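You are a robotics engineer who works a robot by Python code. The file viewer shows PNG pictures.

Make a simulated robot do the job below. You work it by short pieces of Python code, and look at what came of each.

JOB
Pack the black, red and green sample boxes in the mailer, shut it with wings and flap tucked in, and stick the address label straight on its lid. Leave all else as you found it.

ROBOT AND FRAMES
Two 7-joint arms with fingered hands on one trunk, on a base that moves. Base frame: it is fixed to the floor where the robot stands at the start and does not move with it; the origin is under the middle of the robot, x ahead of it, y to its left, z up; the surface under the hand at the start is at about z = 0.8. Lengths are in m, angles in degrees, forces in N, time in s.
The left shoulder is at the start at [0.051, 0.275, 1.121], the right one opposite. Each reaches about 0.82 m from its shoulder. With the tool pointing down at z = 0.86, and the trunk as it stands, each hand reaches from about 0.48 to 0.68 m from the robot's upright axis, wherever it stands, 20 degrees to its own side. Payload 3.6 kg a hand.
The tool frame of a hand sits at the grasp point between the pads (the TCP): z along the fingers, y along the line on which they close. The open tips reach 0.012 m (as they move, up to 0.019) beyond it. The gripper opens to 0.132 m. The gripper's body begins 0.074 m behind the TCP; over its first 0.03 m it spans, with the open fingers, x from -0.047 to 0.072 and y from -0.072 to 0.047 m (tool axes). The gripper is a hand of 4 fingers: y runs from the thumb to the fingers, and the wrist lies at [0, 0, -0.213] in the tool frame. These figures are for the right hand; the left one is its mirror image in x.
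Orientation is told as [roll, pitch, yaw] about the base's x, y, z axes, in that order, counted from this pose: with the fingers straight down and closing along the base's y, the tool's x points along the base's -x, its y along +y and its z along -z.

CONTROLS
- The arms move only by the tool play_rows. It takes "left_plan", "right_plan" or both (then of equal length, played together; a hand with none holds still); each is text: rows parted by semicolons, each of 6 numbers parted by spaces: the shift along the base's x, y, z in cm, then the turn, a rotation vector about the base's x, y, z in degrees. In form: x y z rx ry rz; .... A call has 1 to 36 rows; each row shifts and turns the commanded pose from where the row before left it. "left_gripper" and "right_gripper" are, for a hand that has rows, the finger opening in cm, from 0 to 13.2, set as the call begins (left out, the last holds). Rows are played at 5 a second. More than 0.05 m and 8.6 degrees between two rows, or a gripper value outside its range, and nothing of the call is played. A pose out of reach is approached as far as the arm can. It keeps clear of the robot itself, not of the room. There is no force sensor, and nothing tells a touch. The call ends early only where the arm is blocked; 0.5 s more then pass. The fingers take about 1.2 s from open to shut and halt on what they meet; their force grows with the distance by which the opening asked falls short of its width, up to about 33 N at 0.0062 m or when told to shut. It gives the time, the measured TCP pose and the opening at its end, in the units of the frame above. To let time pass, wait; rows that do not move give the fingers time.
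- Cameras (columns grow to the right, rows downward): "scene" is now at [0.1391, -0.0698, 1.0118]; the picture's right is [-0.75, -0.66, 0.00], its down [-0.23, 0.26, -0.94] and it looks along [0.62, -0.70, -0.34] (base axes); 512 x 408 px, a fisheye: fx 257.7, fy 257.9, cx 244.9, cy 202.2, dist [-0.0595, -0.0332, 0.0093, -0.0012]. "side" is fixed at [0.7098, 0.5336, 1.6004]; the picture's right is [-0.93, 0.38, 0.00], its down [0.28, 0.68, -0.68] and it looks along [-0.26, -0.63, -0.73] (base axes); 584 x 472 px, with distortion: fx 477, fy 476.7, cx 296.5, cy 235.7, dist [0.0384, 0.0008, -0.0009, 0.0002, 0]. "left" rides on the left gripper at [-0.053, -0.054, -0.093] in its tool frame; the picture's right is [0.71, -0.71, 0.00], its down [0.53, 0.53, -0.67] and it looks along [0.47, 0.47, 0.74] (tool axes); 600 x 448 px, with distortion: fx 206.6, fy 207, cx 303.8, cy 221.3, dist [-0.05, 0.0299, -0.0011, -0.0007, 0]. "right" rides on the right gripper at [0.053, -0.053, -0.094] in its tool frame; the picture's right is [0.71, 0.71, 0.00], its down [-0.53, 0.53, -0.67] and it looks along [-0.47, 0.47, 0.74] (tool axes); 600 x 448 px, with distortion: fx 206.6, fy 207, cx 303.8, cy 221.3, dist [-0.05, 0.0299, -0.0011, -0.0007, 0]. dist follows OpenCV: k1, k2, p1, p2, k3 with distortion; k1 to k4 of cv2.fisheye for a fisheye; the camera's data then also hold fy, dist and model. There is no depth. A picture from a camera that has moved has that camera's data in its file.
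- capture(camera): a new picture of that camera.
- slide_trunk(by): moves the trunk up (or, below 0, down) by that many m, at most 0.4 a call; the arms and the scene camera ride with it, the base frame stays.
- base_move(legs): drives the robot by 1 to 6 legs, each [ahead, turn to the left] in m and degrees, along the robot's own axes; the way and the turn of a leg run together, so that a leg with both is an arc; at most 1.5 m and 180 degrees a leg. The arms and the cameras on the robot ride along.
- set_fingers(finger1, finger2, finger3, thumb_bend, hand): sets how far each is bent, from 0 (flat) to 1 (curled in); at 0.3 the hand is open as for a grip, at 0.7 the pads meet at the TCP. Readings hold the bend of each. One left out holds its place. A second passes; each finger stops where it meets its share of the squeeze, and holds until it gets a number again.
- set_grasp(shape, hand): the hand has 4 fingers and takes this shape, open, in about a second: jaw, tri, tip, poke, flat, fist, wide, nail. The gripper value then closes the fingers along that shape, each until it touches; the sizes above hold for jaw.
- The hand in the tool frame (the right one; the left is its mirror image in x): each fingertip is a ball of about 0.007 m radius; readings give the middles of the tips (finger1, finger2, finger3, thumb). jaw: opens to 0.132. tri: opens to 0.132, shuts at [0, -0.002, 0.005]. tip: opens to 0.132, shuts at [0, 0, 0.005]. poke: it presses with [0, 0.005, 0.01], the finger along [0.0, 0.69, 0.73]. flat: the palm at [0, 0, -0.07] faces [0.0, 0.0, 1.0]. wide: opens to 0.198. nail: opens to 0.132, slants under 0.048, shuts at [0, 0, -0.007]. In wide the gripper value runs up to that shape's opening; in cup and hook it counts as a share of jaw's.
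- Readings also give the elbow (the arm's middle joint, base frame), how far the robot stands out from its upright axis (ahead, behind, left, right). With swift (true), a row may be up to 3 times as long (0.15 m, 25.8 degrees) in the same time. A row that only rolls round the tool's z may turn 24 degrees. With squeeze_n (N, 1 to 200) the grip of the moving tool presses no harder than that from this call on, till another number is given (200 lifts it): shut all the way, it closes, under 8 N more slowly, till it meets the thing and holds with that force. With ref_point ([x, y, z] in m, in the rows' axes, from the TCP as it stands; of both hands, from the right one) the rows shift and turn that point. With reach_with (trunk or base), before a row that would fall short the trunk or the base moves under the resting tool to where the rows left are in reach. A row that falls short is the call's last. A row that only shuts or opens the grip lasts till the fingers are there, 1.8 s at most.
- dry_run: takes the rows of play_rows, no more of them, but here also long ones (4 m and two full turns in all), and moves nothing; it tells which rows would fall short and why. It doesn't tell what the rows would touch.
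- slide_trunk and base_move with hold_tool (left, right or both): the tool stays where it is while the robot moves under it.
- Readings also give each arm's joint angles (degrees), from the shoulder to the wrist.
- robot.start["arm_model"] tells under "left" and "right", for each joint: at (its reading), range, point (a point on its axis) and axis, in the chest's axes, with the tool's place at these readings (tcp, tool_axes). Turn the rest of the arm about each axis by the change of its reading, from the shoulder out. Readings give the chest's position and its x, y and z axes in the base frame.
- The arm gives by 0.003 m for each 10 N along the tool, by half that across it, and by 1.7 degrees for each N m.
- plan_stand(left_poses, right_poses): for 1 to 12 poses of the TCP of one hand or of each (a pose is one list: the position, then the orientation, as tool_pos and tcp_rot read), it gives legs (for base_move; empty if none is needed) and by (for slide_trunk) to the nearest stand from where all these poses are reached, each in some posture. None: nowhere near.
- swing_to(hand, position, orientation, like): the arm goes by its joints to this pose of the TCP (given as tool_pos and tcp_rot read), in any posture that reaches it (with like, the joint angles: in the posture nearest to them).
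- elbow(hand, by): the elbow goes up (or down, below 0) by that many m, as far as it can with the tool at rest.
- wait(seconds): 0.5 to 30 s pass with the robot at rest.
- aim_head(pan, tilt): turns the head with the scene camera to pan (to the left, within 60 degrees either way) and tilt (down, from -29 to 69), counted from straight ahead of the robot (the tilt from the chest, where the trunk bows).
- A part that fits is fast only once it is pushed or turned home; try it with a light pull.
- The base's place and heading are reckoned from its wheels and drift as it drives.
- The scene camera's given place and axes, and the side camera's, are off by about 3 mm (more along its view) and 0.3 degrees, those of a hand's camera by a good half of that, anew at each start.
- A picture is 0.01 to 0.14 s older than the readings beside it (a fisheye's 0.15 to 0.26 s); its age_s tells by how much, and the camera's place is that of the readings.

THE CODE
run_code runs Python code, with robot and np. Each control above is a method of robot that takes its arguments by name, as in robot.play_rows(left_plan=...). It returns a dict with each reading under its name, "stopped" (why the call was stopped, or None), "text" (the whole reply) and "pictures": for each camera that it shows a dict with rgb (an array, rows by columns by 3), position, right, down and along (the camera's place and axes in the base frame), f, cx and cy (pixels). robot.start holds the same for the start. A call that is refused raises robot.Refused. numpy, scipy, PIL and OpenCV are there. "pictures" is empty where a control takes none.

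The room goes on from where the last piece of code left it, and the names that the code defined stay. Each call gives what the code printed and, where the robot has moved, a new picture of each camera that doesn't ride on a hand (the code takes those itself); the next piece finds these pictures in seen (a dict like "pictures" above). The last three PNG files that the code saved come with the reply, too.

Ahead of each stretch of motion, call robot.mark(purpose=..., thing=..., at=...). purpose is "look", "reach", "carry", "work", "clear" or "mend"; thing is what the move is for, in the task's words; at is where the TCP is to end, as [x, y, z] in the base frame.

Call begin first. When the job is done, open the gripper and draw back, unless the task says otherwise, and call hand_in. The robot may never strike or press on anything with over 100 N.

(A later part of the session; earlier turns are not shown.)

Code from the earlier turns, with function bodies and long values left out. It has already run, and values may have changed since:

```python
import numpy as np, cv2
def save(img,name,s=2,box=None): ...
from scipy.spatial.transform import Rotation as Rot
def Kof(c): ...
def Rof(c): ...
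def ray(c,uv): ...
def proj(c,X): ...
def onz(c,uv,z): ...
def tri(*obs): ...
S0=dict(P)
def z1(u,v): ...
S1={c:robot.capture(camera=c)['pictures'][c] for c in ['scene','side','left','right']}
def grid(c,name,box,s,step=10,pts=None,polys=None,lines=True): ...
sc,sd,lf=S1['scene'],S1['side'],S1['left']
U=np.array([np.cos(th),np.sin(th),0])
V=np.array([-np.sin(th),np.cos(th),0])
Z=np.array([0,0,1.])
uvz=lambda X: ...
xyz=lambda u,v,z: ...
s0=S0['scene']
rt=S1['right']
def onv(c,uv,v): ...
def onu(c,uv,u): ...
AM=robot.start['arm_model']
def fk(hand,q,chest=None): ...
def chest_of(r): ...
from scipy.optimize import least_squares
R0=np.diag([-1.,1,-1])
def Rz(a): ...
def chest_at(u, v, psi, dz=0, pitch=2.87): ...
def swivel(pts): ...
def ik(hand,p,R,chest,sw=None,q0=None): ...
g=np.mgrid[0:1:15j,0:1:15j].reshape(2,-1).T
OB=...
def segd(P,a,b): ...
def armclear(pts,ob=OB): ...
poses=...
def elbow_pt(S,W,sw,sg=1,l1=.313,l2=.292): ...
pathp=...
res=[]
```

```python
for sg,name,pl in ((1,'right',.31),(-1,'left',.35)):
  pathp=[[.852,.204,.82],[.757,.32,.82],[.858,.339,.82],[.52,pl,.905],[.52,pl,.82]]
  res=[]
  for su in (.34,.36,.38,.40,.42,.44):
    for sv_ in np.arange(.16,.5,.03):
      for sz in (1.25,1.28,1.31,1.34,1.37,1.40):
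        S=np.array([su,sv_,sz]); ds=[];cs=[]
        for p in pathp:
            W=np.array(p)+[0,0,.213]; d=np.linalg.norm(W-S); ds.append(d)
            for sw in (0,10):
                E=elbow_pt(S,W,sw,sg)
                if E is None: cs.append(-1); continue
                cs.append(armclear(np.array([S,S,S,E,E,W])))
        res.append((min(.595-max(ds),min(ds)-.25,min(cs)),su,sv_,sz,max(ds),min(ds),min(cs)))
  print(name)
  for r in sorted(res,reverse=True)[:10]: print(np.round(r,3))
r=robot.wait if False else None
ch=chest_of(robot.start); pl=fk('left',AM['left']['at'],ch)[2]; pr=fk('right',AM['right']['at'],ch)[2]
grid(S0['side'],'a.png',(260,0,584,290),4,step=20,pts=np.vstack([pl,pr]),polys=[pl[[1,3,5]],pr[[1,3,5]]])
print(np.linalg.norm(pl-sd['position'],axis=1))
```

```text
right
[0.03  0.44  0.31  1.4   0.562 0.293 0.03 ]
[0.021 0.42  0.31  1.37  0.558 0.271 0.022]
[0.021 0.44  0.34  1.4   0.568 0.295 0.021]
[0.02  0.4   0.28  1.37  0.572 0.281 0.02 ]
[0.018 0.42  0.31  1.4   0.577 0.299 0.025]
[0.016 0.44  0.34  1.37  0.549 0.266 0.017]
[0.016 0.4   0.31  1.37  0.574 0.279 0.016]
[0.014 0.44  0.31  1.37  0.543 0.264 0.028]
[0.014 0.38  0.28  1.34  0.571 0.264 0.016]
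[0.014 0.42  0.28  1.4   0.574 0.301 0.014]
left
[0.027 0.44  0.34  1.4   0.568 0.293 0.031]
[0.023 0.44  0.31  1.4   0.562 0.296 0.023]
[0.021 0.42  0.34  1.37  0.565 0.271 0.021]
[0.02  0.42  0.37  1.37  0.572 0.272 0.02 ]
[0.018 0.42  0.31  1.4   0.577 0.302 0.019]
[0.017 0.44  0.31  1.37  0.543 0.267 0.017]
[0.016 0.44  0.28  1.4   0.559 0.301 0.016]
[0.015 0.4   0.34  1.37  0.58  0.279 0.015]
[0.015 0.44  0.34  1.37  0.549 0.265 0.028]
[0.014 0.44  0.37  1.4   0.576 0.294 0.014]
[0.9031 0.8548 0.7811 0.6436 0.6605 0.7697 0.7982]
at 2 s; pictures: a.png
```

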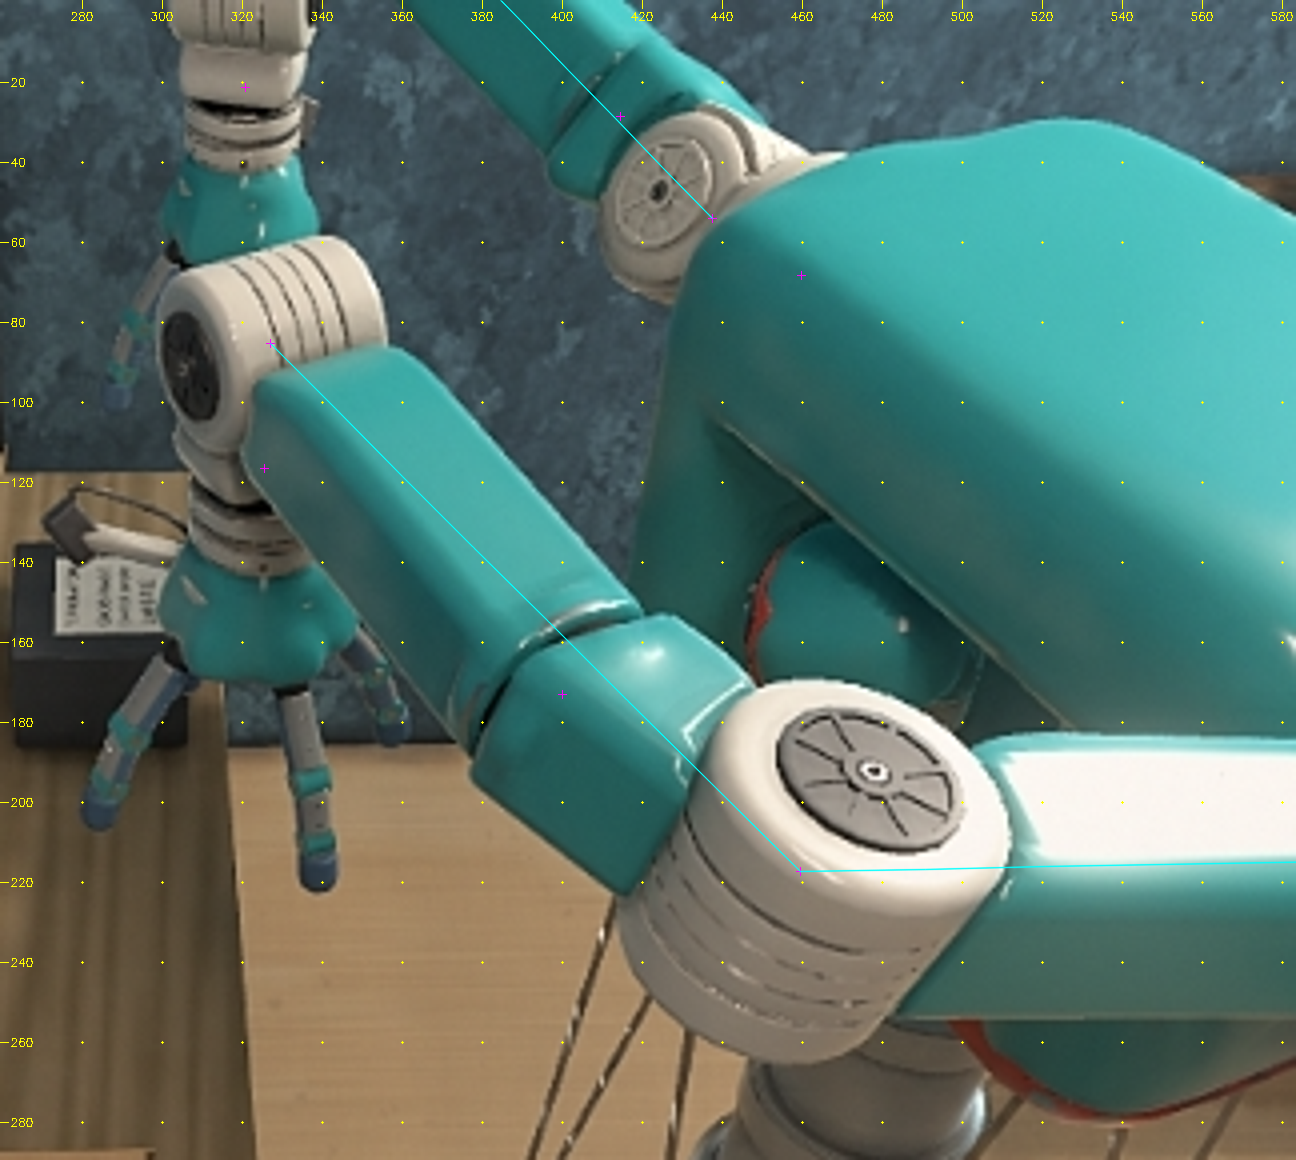

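```python
def Ry(a): return Rot.from_euler('y',a,degrees=True).as_matrix()
def Rx(a): return Rot.from_euler('x',a,degrees=True).as_matrix()
def armclear(pts,ob=OB): return min(segd(ob,pts[1],pts[3])-.048,segd(ob,pts[3],pts[5])-.042,np.linalg.norm(ob-pts[3],axis=1).min()-.066,np.linalg.norm(ob-pts[5],axis=1).min()-.048)
st=(0.14,0.265,90,0.295); ch=chest_at(*st,pitch=1.0)
print(fk('right',AM['right']['at'],ch)[2][1])
path=[([.513,.55,1.31],90,0),([.70,.40,1.2],50,0),([.83,.22,1.0],30,0),([.852,.204,.82],30,0),([.83,.19,.9],25,0),([.72,.16,1.02],10,0),([.6,.135,1.02],0,10),([.52,.16,1.0],0,10),([.51,.25,.93],0,5),([.52,.31,.905],0,0),([.52,.31,.82],0,0),([.757,.32,.82],-22,0),([.858,.339,.82],-3,0)]
q=AM['right']['at']
for p,yaw,tl in path:
    q,e,pts,sv=ik('right',np.array(p),Rx(tl)@Rz(yaw)@R0,ch,0,q0=q)
    print(p,q.round(),'e%.3f sw%.0f c%.3f'%(e,sv,armclear(pts)),pts[3])
# emulate in the present base frame
def rows_txt(rows): return '; '.join(' '.join('%.3f'%x for x in r) for r in rows)
cp,cR=chest_of(robot.start)
prev=(np.array([0.2836,-0.3734,1.015]),R0); rows=[]
for p,yaw,tl in path[1:11]:
    Rm=cR@ch[1].T; pp=Rm@(np.array(p)-ch[0])+cp; RR=Rm@Rx(tl)@Rz(yaw)@R0
    rows.append([*(pp-prev[0])*100,*Rot.from_matrix(RR@prev[1].T).as_rotvec(degrees=True)]); prev=(pp,RR)
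print(robot.dry_run(right_plan=rows_txt(rows))['text'])
```

```text
[0.4215 0.3068 1.3973]
[0.513, 0.55, 1.31] [ 36. 100. -11. 134. -65.  98. 143.] e0.000 sw-0 c0.293 [0.722  0.3566 1.4711]
[0.7, 0.4, 1.2] [ 66. 147. -97. 133. -76.  60. 124.] e0.001 sw33 c0.286 [0.645  0.1531 1.551 ]
[0.83, 0.22, 1.0] [   4.  110. -107.   94.   39.   21.   18.] e0.000 sw104 c0.186 [0.7256 0.2905 1.4738]
[0.852, 0.204, 0.82] [ -34.   42.   25.   49. -110.   55.   81.] e0.000 sw0 c0.076 [0.6284 0.1457 1.2073]
[0.83, 0.19, 0.9] [ -50.   38.   34.   76. -114.   64.   98.] e0.000 sw0 c0.084 [0.602  0.0749 1.2491]
[0.72, 0.16, 1.02] [ -66.   18.   51.  116. -118.   83.  120.] e0.000 sw-8 c0.141 [ 0.4853 -0.0024  1.2808]
[0.6, 0.135, 1.02] [ -66.  -15.   60.  129. -118.   87.  109.] e0.000 sw-16 c0.139 [0.3203 0.0258 1.247 ]
[0.52, 0.16, 1.0] [ -66.  -23.   52.  136. -127.   89.  110.] e0.035 sw-15 c0.109 [0.2787 0.0504 1.2413]
[0.51, 0.25, 0.93] [ -66.  -12.   19.  135. -155.   73.  138.] e0.000 sw-9 c0.060 [0.3212 0.033  1.2356]
[0.52, 0.31, 0.905] [ -54.   15.    4.  131. -160.   77.  172.] e0.000 sw-19 c0.042 [0.4724 0.0389 1.2082]
[0.52, 0.31, 0.82] [ -48.   15.   -1.  113. -163.   65.  172.] e0.000 sw-16 c0.038 [0.4773 0.0647 1.1808]
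[0.757, 0.32, 0.82] [ -37.   41.   12.   80. -126.   57.  171.] e0.000 sw-0 c0.040 [0.6174 0.1336 1.2049]
[0.858, 0.339, 0.82] [ -22.   50.    8.   50. -110.   55.  132.] e0.000 sw-0 c0.061 [0.6613 0.2163 1.2062]
right hand would fall short: row 9, 10 (row 9: joint 3, 5 at its end (1 is at the shoulder); short by 0.008 m and 1.0 degrees; another posture of the arm reaches the last pose; with reach_with the robot looks for a place from which the rows are in reach)
right fingertips at the last pose, as now bent (base frame): [[0.026, -0.308, 0.521], [0.098, -0.38, 0.519], [0.026, -0.452, 0.521], [-0.047, -0.38, 0.524]]
at 2 s; pictures: scene, side
```

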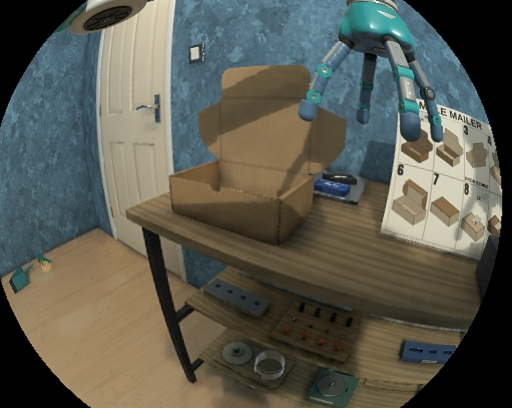

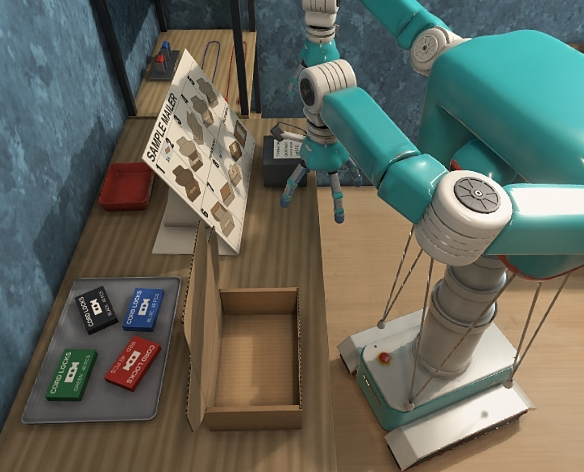

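```python
pathL=[([.80,.45,.95],-90),([.852,.204,.82],-60),([.757,.32,.82],-112),([.858,.339,.82],-93),([.76,.47,.90],-90),([.68,.585,.91],-90),([.55,.585,.91],-90),([.51,.47,.91],-90),([.52,.35,.905],-90),([.52,.35,.82],-90)]
lo,hi=np.array(AM['left']['range']).T
def evalstand(st,verbose=False,path=pathL):
    ch=chest_at(*st,pitch=1.5); q=[20,60,-10,80,-90,70,0]; mc=1;mj=999;me=0;ms=0
    for p,yaw in path:
        q,e,pts,sv=ik('left',np.array(p),Rz(yaw)@R0,ch,0,q0=q)
        c=armclear(pts); j=np.minimum(q-lo,hi-q).min(); mc=min(mc,c);mj=min(mj,j);me=max(me,e);ms=max(ms,abs(sv))
        if verbose: print(p,q.round(),'e%.3f sw%.0f c%.3f d%.3f'%(e,sv,c,np.linalg.norm(pts[5]-pts[1])),pts[3])
    return mc,mj,me,ms,pts[1]
import time; t0=time.time()
for psi in (-45,-60,-72):
  for vs in (.32,.37):
    for dz in (.18,.24,.29):
        u=.15; v=vs-0.275*np.cos(np.radians(psi))-0.045*np.sin(np.radians(psi))
        r=evalstand((u,v,psi,dz)); print(psi,round(v,3),dz,'c%.3f j%.0f e%.3f sw%.0f'%r[:4],r[4])
print(time.time()-t0)
```

```text
-45 0.157 0.18 c0.003 j0 e0.013 sw2 [0.362  0.3434 1.2832]
-45 0.157 0.24 c0.009 j5 e0.000 sw0 [0.3631 0.3426 1.3423]
-45 0.157 0.29 c0.020 j3 e0.004 sw0 [0.3641 0.3419 1.3916]
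-45 0.207 0.18 c0.018 j0 e0.014 sw24 [0.3665 0.3901 1.2802]
-45 0.207 0.24 c0.022 j7 e0.000 sw0 [0.3673 0.3894 1.3399]
-45 0.207 0.29 c0.028 j8 e0.016 sw1 [0.368  0.3888 1.3896]
-60 0.221 0.18 c-0.025 j0 e0.081 sw122 [0.4161 0.3209 1.2866]
-60 0.221 0.24 c0.022 j0 e0.000 sw71 [0.4015 0.3477 1.3449]
-60 0.221 0.29 c0.029 j1 e0.000 sw0 [0.4023 0.3469 1.3939]
-60 0.271 0.18 c0.007 j0 e0.039 sw35 [0.4039 0.3951 1.2822]
-60 0.271 0.24 c0.030 j0 e0.000 sw3 [0.4047 0.3942 1.3415]
-60 0.271 0.29 c0.032 j3 e0.000 sw0 [0.4054 0.3934 1.391 ]
-72 0.278 0.18 c-0.003 j0 e0.051 sw36 [0.4207 0.351  1.2878]
-72 0.278 0.24 c0.030 j0 e0.013 sw81 [0.4213 0.3502 1.3465]
-72 0.278 0.29 c0.035 j0 e0.006 sw3 [0.422  0.3494 1.3954]
-72 0.328 0.18 c-0.000 j0 e0.050 sw27 [0.423  0.3979 1.2838]
-72 0.328 0.24 c0.018 j0 e0.000 sw72 [0.4236 0.3969 1.3428]
-72 0.328 0.29 c0.021 j0 e0.000 sw1 [0.4241 0.3959 1.3921]
41.90714192390442
at 2 s; pictures: none, as the robot has not moved
```

```python
pathL=[([.80,.45,.95],-90),([.852,.204,.82],-60),([.757,.32,.82],-112),([.858,.339,.82],-93),([.76,.47,.90],-90),([.68,.585,.91],-90),([.55,.585,.91],-90),([.51,.47,.91],-90),([.52,.36,.905],-90),([.52,.36,.82],-90)]
for st in [(0.15,0.22,-52,0.27),(0.15,0.25,-58,0.29)]:
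    print(st,evalstand(st,True,pathL))
cp,cR=chest_of(robot.start)
def emu(hand,st,path,pitch=1.5):
    ch=chest_at(*st,pitch=pitch); prev=(np.array({'left':[0.4133,-0.0658,1.0058],'right':[0.2836,-0.3734,1.015]}[hand]),R0); rows=[]
    for p,RR in path:
        Rm=cR@ch[1].T; pp=Rm@(np.array(p)-ch[0])+cp; RR=Rm@RR
        rows.append([*(pp-prev[0])*100,*Rot.from_matrix(RR@prev[1].T).as_rotvec(degrees=True)]); prev=(pp,RR)
    return robot.dry_run(**{hand+'_plan':rows_txt(rows)})['text']
for st in [(0.15,0.22,-52,0.27),(0.15,0.25,-58,0.29)]:
    print(emu('left',st,[(p,Rz(y)@R0) for p,y in [([.75,.25,1.2],-60)]+[pathL[i] for i in (1,4,5,6,7,8,9,8,7,6,5,4,2,3)]]))
```

```text
[0.8, 0.45, 0.95] [ -25.   67.    9.   89. -110.   72. -140.] e0.000 sw0 c0.127 d0.469 [0.5733 0.6015 1.2602]
[0.852, 0.204, 0.82] [  35.   46.  -51.   37. -103.   57. -108.] e0.000 sw-0 c0.049 d0.588 [0.6558 0.3413 1.1955]
[0.757, 0.32, 0.82] [   0.   58.  -28.   79. -121.   60. -144.] e0.000 sw0 c0.028 d0.499 [0.6076 0.5109 1.1913]
[0.858, 0.339, 0.82] [  16.   55.  -32.   47. -107.   58. -150.] e0.000 sw-0 c0.042 d0.573 [0.6417 0.4445 1.1939]
[0.76, 0.47, 0.9] [ -29.   59.    8.   90. -116.   68. -141.] e0.000 sw0 c0.088 d0.465 [0.5389 0.6126 1.2337]
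[0.68, 0.585, 0.91] [ -49.   45.   27.   97. -118.   69. -158.] e0.000 sw0 c0.122 d0.442 [0.4259 0.6592 1.2402]
[0.55, 0.585, 0.91] [ -61.   23.   30.  116. -130.   70. -162.] e0.000 sw0 c0.115 d0.370 [0.2916 0.6474 1.2377]
[0.51, 0.47, 0.91] [ -59.   27.   11.  131. -147.   73. -135.] e0.000 sw-0 c0.059 d0.301 [0.3094 0.6488 1.2306]
[0.52, 0.36, 0.905] [ -36.   56.  -20.  134. -150.   74.  -91.] e0.000 sw-0 c0.042 d0.290 [0.4987 0.6286 1.2236]
[0.52, 0.36, 0.82] [ -29.   50.  -29.  117. -155.   64.  -94.] e0.000 sw-0 c0.038 d0.365 [0.4901 0.605  1.1841]
(0.15, 0.22, -52, 0.27) (np.float64(0.027978599606740213), np.float64(4.593870626113542), np.float64(1.1960451918607466e-07), np.float64(0.008932750017038416), array([0.3848, 0.3773, 1.3717]))
[0.8, 0.45, 0.95] [ -32.   62.   13.   90. -112.   70. -139.] e0.000 sw0 c0.132 d0.466 [0.5812 0.6065 1.27  ]
[0.852, 0.204, 0.82] [  31.   47.  -47.   34. -103.   55. -108.] e0.000 sw-0 c0.059 d0.591 [0.6606 0.3368 1.2048]
[0.757, 0.32, 0.82] [  -5.   55.  -23.   78. -123.   58. -143.] e0.000 sw0 c0.036 d0.504 [0.6165 0.5093 1.201 ]
[0.858, 0.339, 0.82] [  10.   54.  -26.   46. -108.   56. -149.] e0.000 sw-0 c0.054 d0.575 [0.6489 0.4442 1.2033]
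[0.76, 0.47, 0.9] [ -34.   54.   11.   90. -119.   66. -140.] e0.000 sw0 c0.092 d0.465 [0.5465 0.6156 1.2435]
[0.68, 0.585, 0.91] [ -52.   38.   29.   97. -121.   67. -158.] e0.000 sw0 c0.122 d0.442 [0.4309 0.6604 1.2498]
[0.55, 0.585, 0.91] [ -62.   15.   30.  114. -134.   69. -163.] e0.000 sw0 c0.115 d0.374 [0.2948 0.6422 1.2472]
[0.51, 0.47, 0.91] [ -61.   19.   11.  129. -151.   71. -136.] e0.000 sw-0 c0.059 d0.311 [0.3107 0.6439 1.2406]
[0.52, 0.36, 0.905] [ -38.   52.  -21.  131. -154.   72.  -88.] e0.000 sw-0 c0.042 d0.302 [0.5183 0.6252 1.2339]
[0.52, 0.36, 0.82] [ -31.   46.  -29.  113. -158.   61.  -90.] e0.000 sw-0 c0.038 d0.379 [0.5083 0.5998 1.1946]
(0.15, 0.25, -58, 0.29) (np.float64(0.03613365937952125), np.float64(3.690231650063346), np.float64(1.4141837649880684e-07), np.float64(0.009840796262665208), array([0.3996, 0.3822, 1.392 ]))
left hand would fall short: row 6, 7, 8, 9, 10, 11, 13, 14, 15 (row 6: joint 3, 7 at its end (1 is at the shoulder); short by 0.091 m and 0.0 degrees; another posture of the arm reaches the last pose; with reach_with the robot looks for a place from which the rows are in reach)
left fingertips at the last pose, as now bent (base frame): [[0.383, 0.582, 0.538], [0.376, 0.685, 0.538], [0.273, 0.678, 0.54], [0.28, 0.575, 0.54]]
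left hand would fall short: row 6, 7, 9, 10 (row 6: joint 3, 7 at its end (1 is at the shoulder); short by 0.011 m and 1.0 degrees; another posture of the arm reaches the last pose; with reach_with the robot looks for a place from which the rows are in reach)
left fingertips at the last pose, as now bent (base frame): [[0.345, 0.605, 0.519], [0.327, 0.707, 0.519], [0.226, 0.689, 0.521], [0.243, 0.587, 0.521]]
at 2 s; pictures: scene, side
```

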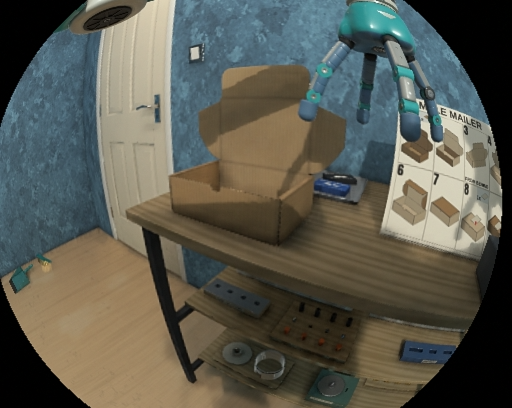

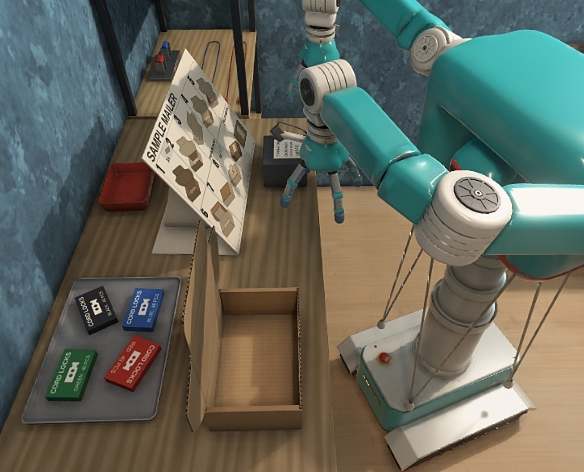

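```python
wayL=[([.76,.47,.90],-75),([.68,.585,.91],-55),([.55,.585,.91],-50),([.51,.47,.91],-70),([.52,.36,.905],-90),([.52,.36,.82],-90)]
for st in [(0.15,0.22,-52,0.27),(0.15,0.24,-56,0.29)]:
  for first in ([([.55,.1,1.1],-55),([.75,.2,1.12],-60)],[([.45,.05,.95],-55),([.75,.2,.9],-60)]):
    pp=first+[([.852,.204,.82],-60)]+wayL+wayL[-2::-1]+[([.757,.32,.82],-112),([.858,.339,.82],-93)]
    print(st,len(pp),emu('left',st,[(p,Rz(y)@R0) for p,y in pp]).split('\n')[0])
```

```text
(0.15, 0.22, -52, 0.27) 16 left hand would fall short: row 8, 9, 10, 11, 14, 15, 16 (row 8: joint 3, 7 at its end (1 is at the shoulder); short by 0.085 m and 15.0 degrees; another posture of the arm reaches the last pose; with reach_with the robot looks for a place from which the rows are in reach)
(0.15, 0.22, -52, 0.27) 16 left hand would fall short: row 8, 9, 10, 11, 14, 15, 16 (row 8: joint 3, 7 at its end (1 is at the shoulder); short by 0.085 m and 15.0 degrees; another posture of the arm reaches the last pose; with reach_with the robot looks for a place from which the rows are in reach)
(0.15, 0.24, -56, 0.29) 16 left hand would fall short: row 8, 10 (row 8: joint 3, 7 at its end (1 is at the shoulder); short by 0.023 m and 4.0 degrees; another posture of the arm reaches the last pose; with reach_with the robot looks for a place from which the rows are in reach)
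(0.15, 0.24, -56, 0.29) 16 left hand would fall short: row 8, 10 (row 8: joint 3, 7 at its end (1 is at the shoulder); short by 0.024 m and 5.0 degrees; another posture of the arm reaches the last pose; with reach_with the robot looks for a place from which the rows are in reach)
at 2 s; pictures: scene, side
```

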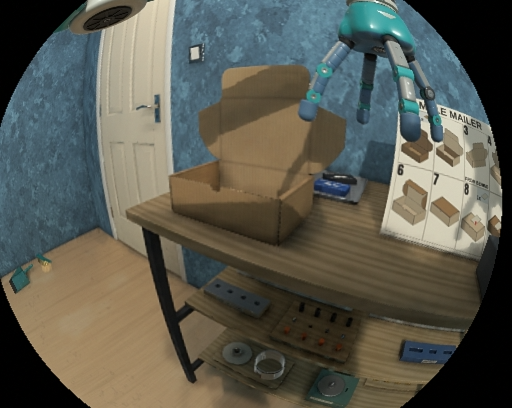

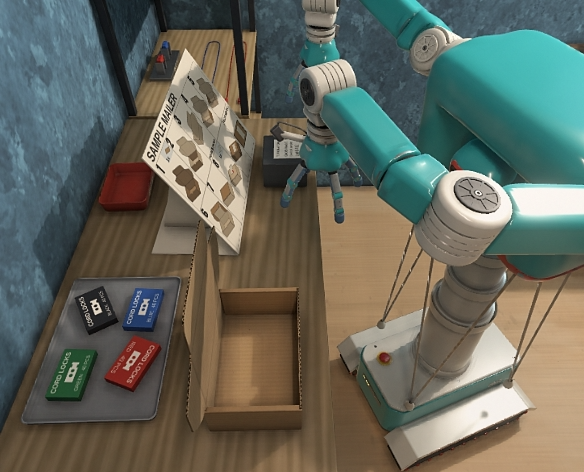

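```python
for off in (90,180):
 for st in [(0.15,0.22,-52,0.27),(0.15,0.24,-56,0.29),(0.15,0.20,-45,0.25)]:
    first=[([.55,.1,1.1],-55-off*.6),([.75,.2,1.12],-60)]
    w=[(p,-90) for p,y in wayL]
    pp=first+[([.852,.204,.82],-60)]+w+w[-2::-1]+[([.757,.32,.82],-112)]+w+w[-2::-1]+[([.858,.339,.82],-93)]
    try: print(off,st,len(pp),emu('left',st,[(p,Rz(y+off)@R0) for p,y in pp[:21]]).split('\n')[0])
    except Exception as e: print(e)
```

```text
90 (0.15, 0.22, -52, 0.27) 27 every row is in reach
90 (0.15, 0.24, -56, 0.29) 27 every row is in reach
90 (0.15, 0.2, -45, 0.25) 27 every row is in reach
180 (0.15, 0.22, -52, 0.27) 27 every row is in reach
180 (0.15, 0.24, -56, 0.29) 27 every row is in reach
180 (0.15, 0.2, -45, 0.25) 27 every row is in reach
at 2 s; pictures: scene, side
```

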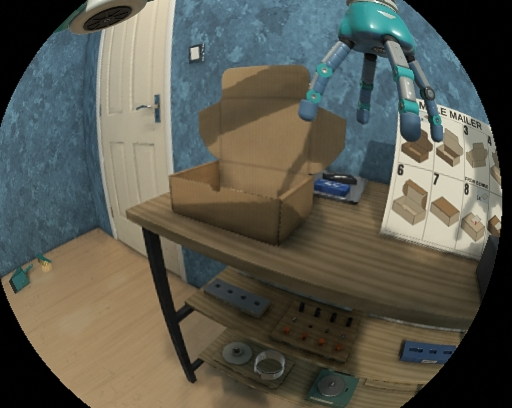

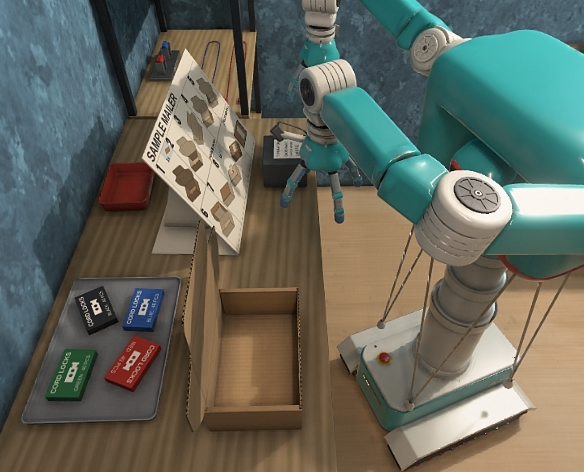

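```python
for st in [(0.14,0.23,-54,0.28)]:
    first=[([.55,.1,1.1],40),([.75,.2,1.12],150)]
    w=[(p,180) for p,y in wayL]
    pp=first+[([.852,.204,.82],210)]+w+w[-2::-1]+[([.757,.32,.82],158)]+w[:1]+[([.858,.339,.82],177)]
    print(st,len(pp),emu('left',st,[(p,Rz(y)@R0) for p,y in pp[:21]]).split('\n')[0])
    print(evalstand(st,True,[(p,y+90) for p,y in pathL]))
def drive(legs,pose=(0.0,-0.001,21.1)):
    u,v,h=pose; out=[]
    for d,t in legs:
        for i in range(40):
            h+=t/80; u+=d/40*np.cos(np.radians(h)); v+=d/40*np.sin(np.radians(h)); h+=t/80
            C=np.array([[.245,.228],[.245,-.228],[-.25,.228],[-.25,-.228]])@Rz(h)[:2,:2].T+[u,v]
            edge=np.vstack([np.linspace(C[a],C[b],20) for a,b in((0,1),(1,3),(3,2),(2,0))])
            out.append((C[:,0].max(),np.linalg.norm(edge-[.425,.505],axis=1).min()))
    out=np.array(out); return (u,v,h),out[:,0].max(),out[:,1].min()
for legs in ([(0,38),(0.27,0),(0,-113)],[(0.0,60),(0.17,0),(0.16,-135)],[(0.0,75),(0.16,0),(0.2,-150)],[(0.285,76),(0,-151)]):
    print(legs,drive(legs))
```

```text
(0.14, 0.23, -54, 0.28) 17 every row is in reach
[0.8, 0.45, 0.95] [ -25.   66.    9.   86. -110.   71.  -51.] e0.000 sw0 c0.127 d0.478 [0.5727 0.5971 1.2651]
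[0.852, 0.204, 0.82] [ 37.  43. -51.  25. -99.  55. -25.] e0.000 sw-0 c0.049 d0.598 [0.6435 0.3142 1.2007]
[0.757, 0.32, 0.82] [  -0.   57.  -27.   76. -121.   58.  -56.] e0.000 sw0 c0.028 d0.510 [0.6042 0.5035 1.1964]
[0.858, 0.339, 0.82] [  17.   54.  -32.   40. -105.   56.  -64.] e0.000 sw-0 c0.046 d0.583 [0.6383 0.4279 1.199 ]
[0.76, 0.47, 0.9] [ -29.   58.    8.   87. -116.   67.  -52.] e0.000 sw0 c0.088 d0.474 [0.5389 0.6081 1.2387]
[0.68, 0.585, 0.91] [ -49.   44.   27.   95. -119.   68.  -68.] e0.000 sw0 c0.122 d0.450 [0.4278 0.6574 1.2451]
[0.55, 0.585, 0.91] [ -61.   22.   30.  114. -131.   69.  -71.] e0.000 sw0 c0.115 d0.377 [0.2944 0.6489 1.2427]
[0.51, 0.47, 0.91] [ -59.   27.   11.  129. -147.   72.  -44.] e0.000 sw-0 c0.059 d0.311 [0.314  0.6504 1.236 ]
[0.52, 0.36, 0.905] [ -36.   55.  -19.  131. -150.   72.   -2.] e0.000 sw-0 c0.042 d0.301 [0.4976 0.6262 1.2294]
[0.52, 0.36, 0.82] [ -29.   49.  -28.  114. -155.   62.   -4.] e0.000 sw-0 c0.038 d0.376 [0.4889 0.6013 1.1896]
(np.float64(0.028042869557134927), np.float64(5.2745888748723), np.float64(2.436463006178075e-07), np.float64(0.00860296026303331), array([0.3802, 0.379 , 1.3817]))
[(0, 38), (0.27, 0), (0, -113)] ((np.float64(0.13865613805570548), np.float64(0.2306775245453842), -53.899999999999956), np.float64(0.473327645487687), np.float64(0.062227269909944816))
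[(0.0, 60), (0.17, 0), (0.16, -135)] ((np.float64(0.14827435870467376), np.float64(0.19646169490074858), -53.900000000000006), np.float64(0.477573749184248), np.float64(0.09704771013529388))
[(0.0, 75), (0.16, 0), (0.2, -150)] ((np.float64(0.12071003088401958), np.float64(0.21123281829315083), -53.900000000000006), np.float64(0.44966573645239616), np.float64(0.10806863188337168))
[(0.285, 76), (0, -151)] ((np.float64(0.1358692285298681), np.float64(0.22602093804923792), -53.899999999999935), np.float64(0.4705398333922186), np.float64(0.06749848332908356))
at 2 s; pictures: scene, side
```

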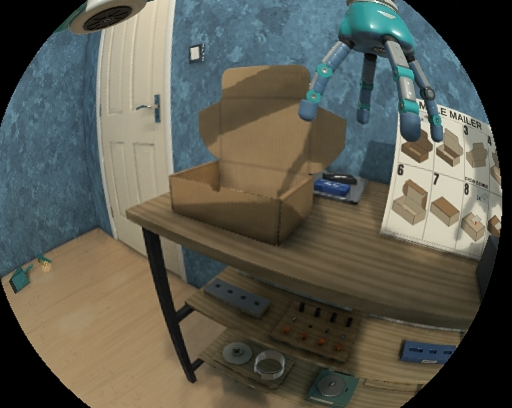

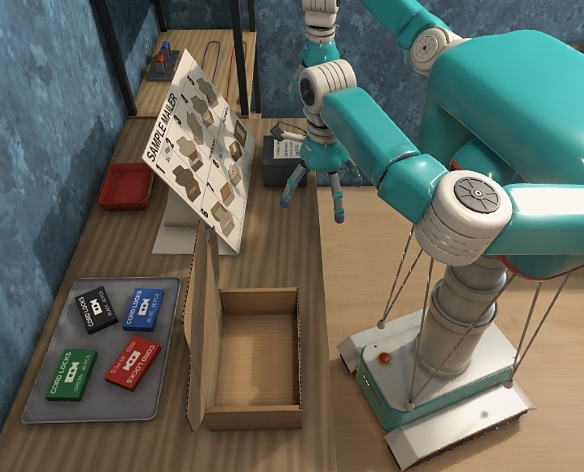

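```python
robot.mark(purpose='reach',thing='black sample box',at=list(xyz(.852,.204,.82)))
r=robot.slide_trunk(by=0.255); LAST=r
def show(r,hands=('left','right')):
    print('t',r['clock'],'stopped',r['stopped'],'base',r['robot x, y, heading'],'chest',r['chest position'])
    for h in hands:
        print(h,'uvz',uvz(np.array(r[h+'_tool_pos'])),'rot',r[h+'_tcp_rot'],'gap',r[h+'_finger_gap'],'bend',r[h+'_bend'],'q',r[h+'_joint angles'],'elbow',uvz(np.array(r[h+'_elbow'])))
show(r); print(r['chest axes'],r['trunk travel left (down, up)'])
```

```text
t 5.3 stopped None base [-0.0003, -0.001, 0.4] chest [0.0007, -0.0003, 1.3497]
left uvz [0.4105 0.084  1.2598] rot [0.0, 0.2, 0.0] gap 0.1318 bend [0.3, 0.3, 0.3, 0.3] q [103.6, 14.7, -69.8, 73.7, -78.8, 95.3, -9.1] elbow [0.2427 0.3197 1.4428]
right uvz [ 0.3976 -0.2486  1.2699] rot [0.0, 0.1, 0.0] gap 0.1317 bend [0.3, 0.3, 0.3, 0.3] q [42.3, 99.3, -18.0, 132.7, -65.9, 98.6, 142.2] elbow [ 0.2915 -0.5135  1.4287]
[[1.0, 0.0001, -0.0015], [-0.0001, 1.0, 0.0003], [0.0015, -0.0003, 1.0]] [-0.63, 0.046]
at 5 s; pictures: scene, side
```

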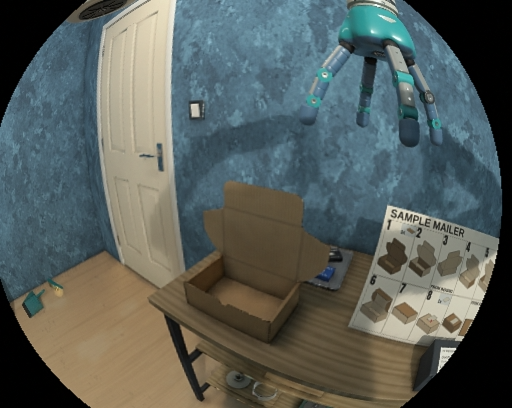

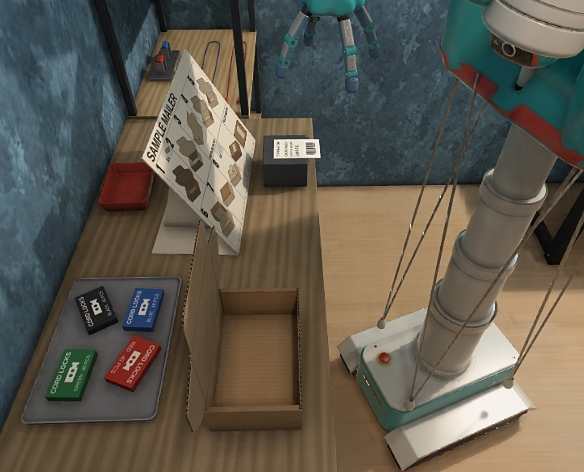

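```python
def caps(names=('scene','side','left','right')): return {c:robot.capture(camera=c)['pictures'][c] for c in names}
S2=caps()
grid(S2['scene'],'a.png',(140,170,370,408),5)
grid(S2['side'],'b.png',(255,125,335,195),12)
grid(S2['right'],'c.png',(150,60,400,300),4.5)
```

```text
at 5 s; pictures: a.png, b.png, c.png
```

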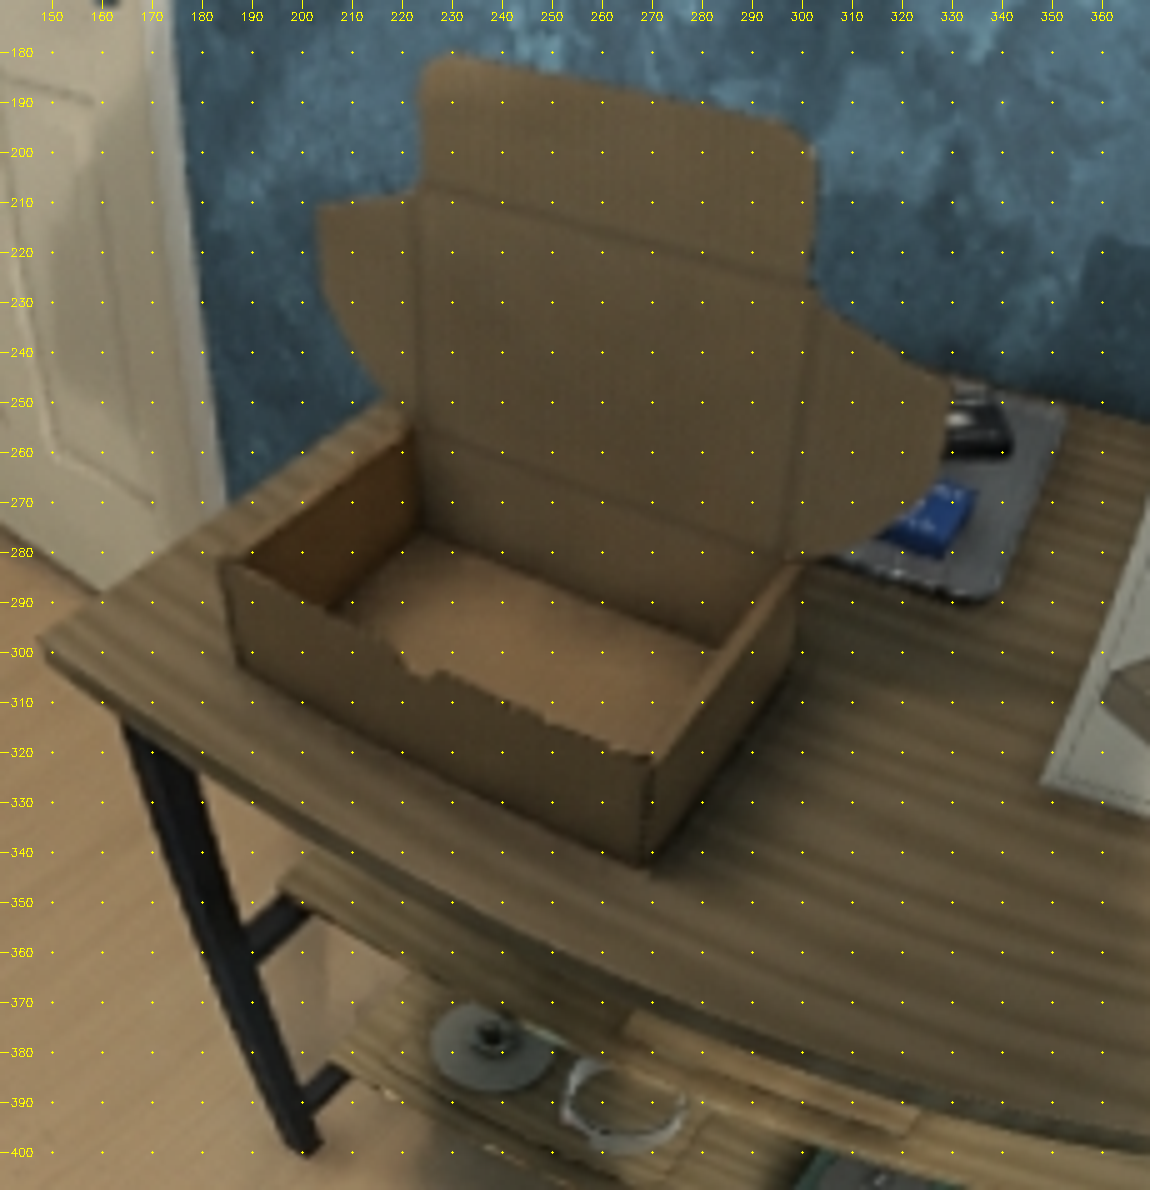

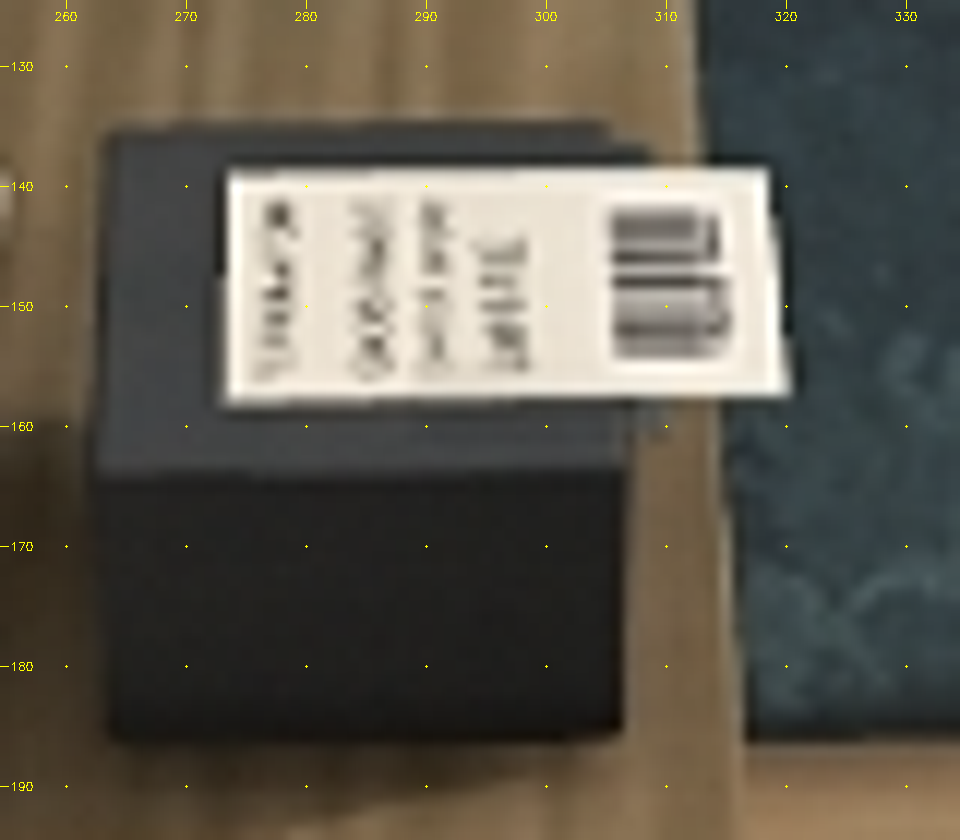

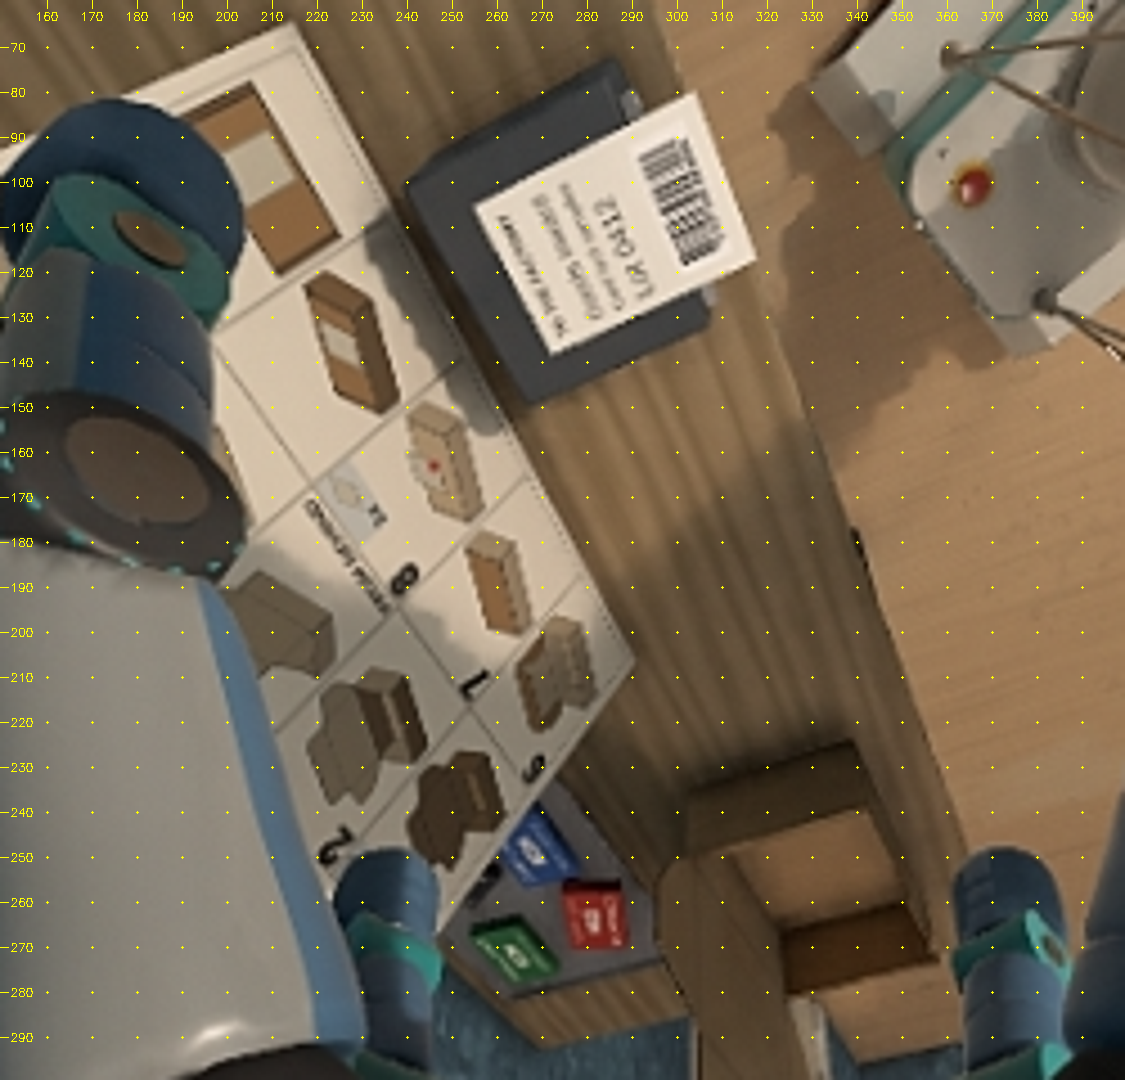

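```python
sc2,sd2,rt2=S2['scene'],S2['side'],S2['right']
for n,o in {'mid shelf':[(sc,(184,302)),(sc2,(195,348))],'low shelf':[(sc,(198,358)),(sc2,(205.5,381))],'foot':[(sc,(192,383)),(sc2,(201,401.5))],'table corner':[(sc,(125.5,212)),(sc2,(147,297))]}.items():
    X,e=tri(*o); print(n,uvz(X),e)
for nm,S in (('S0',S0),('S1',S1),('S2',S2)):
    for k in S: S[k]['name']=k
OBS={'FLt':[(sc,(168.5,175)),(sd,(302,410)),(lf,(50,205)),(sc2,(183.2,281.5)),(rt2,(358.3,272.3))],
'FRt':[(sc,(281.5,199.5)),(sd,(298.5,286.5)),(sc2,(270.5,320.7))],
'BRt':[(sc,(313.5,175.5)),(sd,(219,289)),(sc2,(299.7,283))],
'BLt':[(sc,(217,158.5)),(sd,(204.5,412.5)),(sc2,(221,254))],
'FLb':[(sc,(172,211)),(sd,(301.5,429.5)),(sc2,(187,302))],
'FRb':[(sc,(278,245.5)),(lf,(205,117)),(sc2,(268.5,343.3)),(rt2,(339,223.7))],
'RW':[(sc,(345.5,119)),(sd,(213.5,226)),(sc2,(330,245.5))],
'LW':[(sc,(198,112)),(sd,(186,415)),(sc2,(203,211))],
'L_backleft':[(s0,(232.2,197.6)),(rt,(252.7,204.3)),(sd2,(273,158.3)),(rt2,(271.8,138.3))],
'L_backright':[(s0,(272.5,191)),(rt,(217.5,157.3)),(sd2,(273.4,138.7)),(rt2,(255,104.8))],
'L_frontright':[(s0,(315.5,213.5)),(rt,(305.3,114.8)),(sd2,(318.4,138.4)),(rt2,(304,80))],
'L_frontleft':[(s0,(271.5,226)),(rt,(329,174.3)),(sd2,(320.6,157.5)),(rt2,(317.7,117))],
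'D_BL':[(s0,(215,196)),(rt,(246,218.5)),(sd2,(262.3,164)),(rt2,(266.7,149.5))],
'D_FL':[(s0,(244,219)),(rt,(311.5,194.5)),(sd2,(307,163.5)),(rt2,(307.5,131.7))],
'cardTL':[(s0,(89.5,102)),(sd,(141.5,157.5))],'cardTR':[(s0,(263,91.5)),(sd,(185.5,48))],
'greenC':[(sd,(70.8,372.3)),(rt2,(263.7,271.3))],'redC':[(sd,(131.8,360.3)),(rt2,(281.3,263.3))]}
def corr(c,x):
    if x is None: return c
    d=dict(c); Rc=Rof(c); dR=Rot.from_rotvec(np.radians(x[3:6])).as_matrix(); Rn=dR@Rc
    d['position']=np.array(c['position'])+Rc.T@(x[:3]*1e-3); d['right'],d['down'],d['along']=Rn
    return d
names=['scene','side','left','right']; SIG={'scene':[3,3,5,.3,.3,.3],'side':[3,3,5,.3,.3,.3],'left':[1.8,1.8,3,.18,.18,.18],'right':[1.8,1.8,3,.18,.18,.18]}
keys=list(OBS); X0=np.array([tri(*OBS[k])[0] for k in keys])
def f(p):
    cx={n:p[6*i:6*i+6] for i,n in enumerate(names)}; X=p[24:].reshape(-1,3); r=[cx[n]/np.array(SIG[n]) for n in names]
    for k,x in zip(keys,X):
        for c,uv in OBS[k]: r.append((proj(corr(c,cx[c['name']]),x)[0]-uv)/0.7)
    return np.concatenate(r)
s=least_squares(f,np.r_[np.zeros(24),X0.ravel()],loss='soft_l1',x_scale='jac')
CX={n:s.x[6*i:6*i+6] for i,n in enumerate(names)}; print(CX, np.sqrt(np.mean(s.fun[24:]**2))*.7)
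W={k:x for k,x in zip(keys,s.x[24:].reshape(-1,3))}
for k in W: print(k,uvz(W[k]))
```

```text
mid shelf [0.5082 0.5253 0.4664] [0.8, 0.8]
low shelf [0.5454 0.5697 0.0468] [0.6, 0.6]
foot [0.4255 0.5102 0.0266] [0.3, 0.3]
table corner [0.4087 0.5618 0.7911] [0.5, 0.5]
{'scene': array([ 2.3859,  0.7338, -0.0993,  0.1224, -0.5359, -0.0378]), 'side': array([-0.4616,  1.0507,  2.5854,  0.0004,  0.0682, -0.3008]), 'left': array([-0.1716,  3.2393,  1.2482,  0.0793, -0.0295,  0.1357]), 'right': array([-0.1655, -0.2012, -0.325 ,  0.2511, -0.1758, -0.1144])} 0.374344555163246
FLt [0.4616 0.4426 0.8752]
FRt [0.459  0.2087 0.8779]
BRt [0.6069 0.2084 0.8765]
BLt [0.6107 0.4415 0.8764]
FLb [0.4619 0.4441 0.8018]
FRb [0.4591 0.2085 0.8022]
RW [0.6077 0.1549 0.9917]
LW [0.6118 0.4935 0.9902]
L_backleft [ 0.5072 -0.1858  0.875 ]
L_backright [ 0.5053 -0.2628  0.8758]
L_frontright [ 0.3918 -0.2611  0.8748]
L_frontleft [ 0.3923 -0.1849  0.8735]
D_BL [ 0.5329 -0.1664  0.8732]
D_FL [ 0.4257 -0.1646  0.8734]
cardTL [0.7351 0.0508 1.065 ]
cardTR [ 0.7084 -0.3688  1.0654]
greenC [0.8629 0.3354 0.817 ]
redC [0.7615 0.3163 0.8165]
at 5 s; pictures: none, as the robot has not moved
```

```python
def chest_at(u,v,psi,dz=0,pitch=0.1):
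    R=Rz(psi)@Ry(pitch); return np.array([u,v,1.3497+dz]),R
pp=[([.80,.45,.95],180),([.856,.2,.812],210),([.7615,.316,.812],158),([.863,.335,.812],177),([.68,.585,.91],180),([.55,.585,.91],180),([.51,.47,.91],180),([.53,.345,.905],180),([.53,.345,.815],180)]
lo,hi=np.array(AM['left']['range']).T
ch=chest_at(.148,.23,-58); q=[0,60,0,80,-110,70,120]
for p,yaw in pp:
    q,e,pts,sv=ik('left',np.array(p),Rz(yaw)@R0,ch,0,q0=q); print(p,q.round(),'e%.3f sw%.0f c%.3f d%.3f'%(e,sv,armclear(pts),np.linalg.norm(pts[5]-pts[1])),pts[1])
legs=[(0.0,36.3),(0.274,0),(0,-115.4)]
print(drive(legs))
```

```text
[0.8, 0.45, 0.95] [ -37.   64.   19.   92. -109.   74.  130.] e0.000 sw-0 c0.125 d0.459 [0.3904 0.3732 1.355 ]
[0.856, 0.2, 0.812] [  28.   52.  -45.   42. -104.   58.  165.] e0.000 sw-0 c0.042 d0.581 [0.4022 0.3553 1.3534]
[0.7615, 0.316, 0.812] [  -8.   58.  -20.   82. -121.   61.  127.] e0.000 sw0 c0.026 d0.492 [0.3962 0.3661 1.3514]
[0.863, 0.335, 0.812] [   7.   58.  -24.   50. -107.   59.  121.] e0.000 sw-0 c0.033 d0.568 [0.3991 0.3614 1.3513]
[0.68, 0.585, 0.91] [-66.  98. -20.  99. -57.   8. 107.] e0.001 sw83 c0.122 d0.434 [0.3851 0.3773 1.3626]
[0.55, 0.585, 0.91] [-66.  97. -35. 118. -30. -18.  76.] e0.001 sw102 c0.115 d0.358 [0.3851 0.3773 1.3626]
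[0.51, 0.47, 0.91] [-66.  75. -14. 135.  22. -44.  13.] e0.001 sw62 c0.058 d0.286 [0.3851 0.3773 1.3626]
[0.53, 0.345, 0.905] [-40.  57. -15. 136.  32. -75.   3.] e0.000 sw0 c0.032 d0.277 [0.3899 0.3737 1.3556]
[0.53, 0.345, 0.815] [-33.  50. -25. 119.  26. -65.  -0.] e0.000 sw-0 c0.028 d0.356 [0.3912 0.3723 1.3543]
((np.float64(0.14762319509188057), np.float64(0.22983195677995855), -58.00000000000012), np.float64(0.48230059499326183), np.float64(0.05623646677071865))
at 5 s; pictures: none, as the robot has not moved
```

```python
robot.mark(purpose='reach',thing='black sample box',at=list(xyz(.856,.2,.812)))
r=robot.base_move(legs=[[0.0,36.3],[0.274,0],[0,-115.4]]); LAST=r; show(r); print(r['text'][:200])
b=r['robot x, y, heading']; print(uvz(np.array([b[0],b[1],0])),b[2]+20.7)
```

```text
t 15.3 stopped stopped in leg 3: the robot was blocked; the commanded pose is now the measured one base [0.2765, 0.1686, -73.2] chest [0.2753, 0.1671, 1.3511]
left uvz [ 0.395  -0.115   1.2601] rot [0.0, 0.1, -73.3] gap 0.1318 bend [0.3, 0.3, 0.3, 0.3] q [103.7, 14.4, -69.8, 73.2, -78.8, 95.3, -9.2] elbow [0.5701 0.1139 1.4425]
right uvz [ 0.0725 -0.1991  1.2707] rot [0.0, 0.1, -73.3] gap 0.1317 bend [0.3, 0.3, 0.3, 0.3] q [42.0, 99.8, -17.8, 132.5, -65.8, 98.3, 141.7] elbow [-0.2127 -0.1678  1.4311]
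clock: 15.3
left_tool_pos: [0.3288, -0.2472, 1.2601]
left_tcp_rot: [0.0, 0.1, -73.3]
left_finger_gap: 0.1318
left_shape: jaw
left_bend: [0.3, 0.3, 0.3, 0.3]
left_fingertips: [[-0.0728, 0.0001, 0.0043]
[0.1991 0.2555 0.    ] -52.5
at 15 s; pictures: scene, side
```

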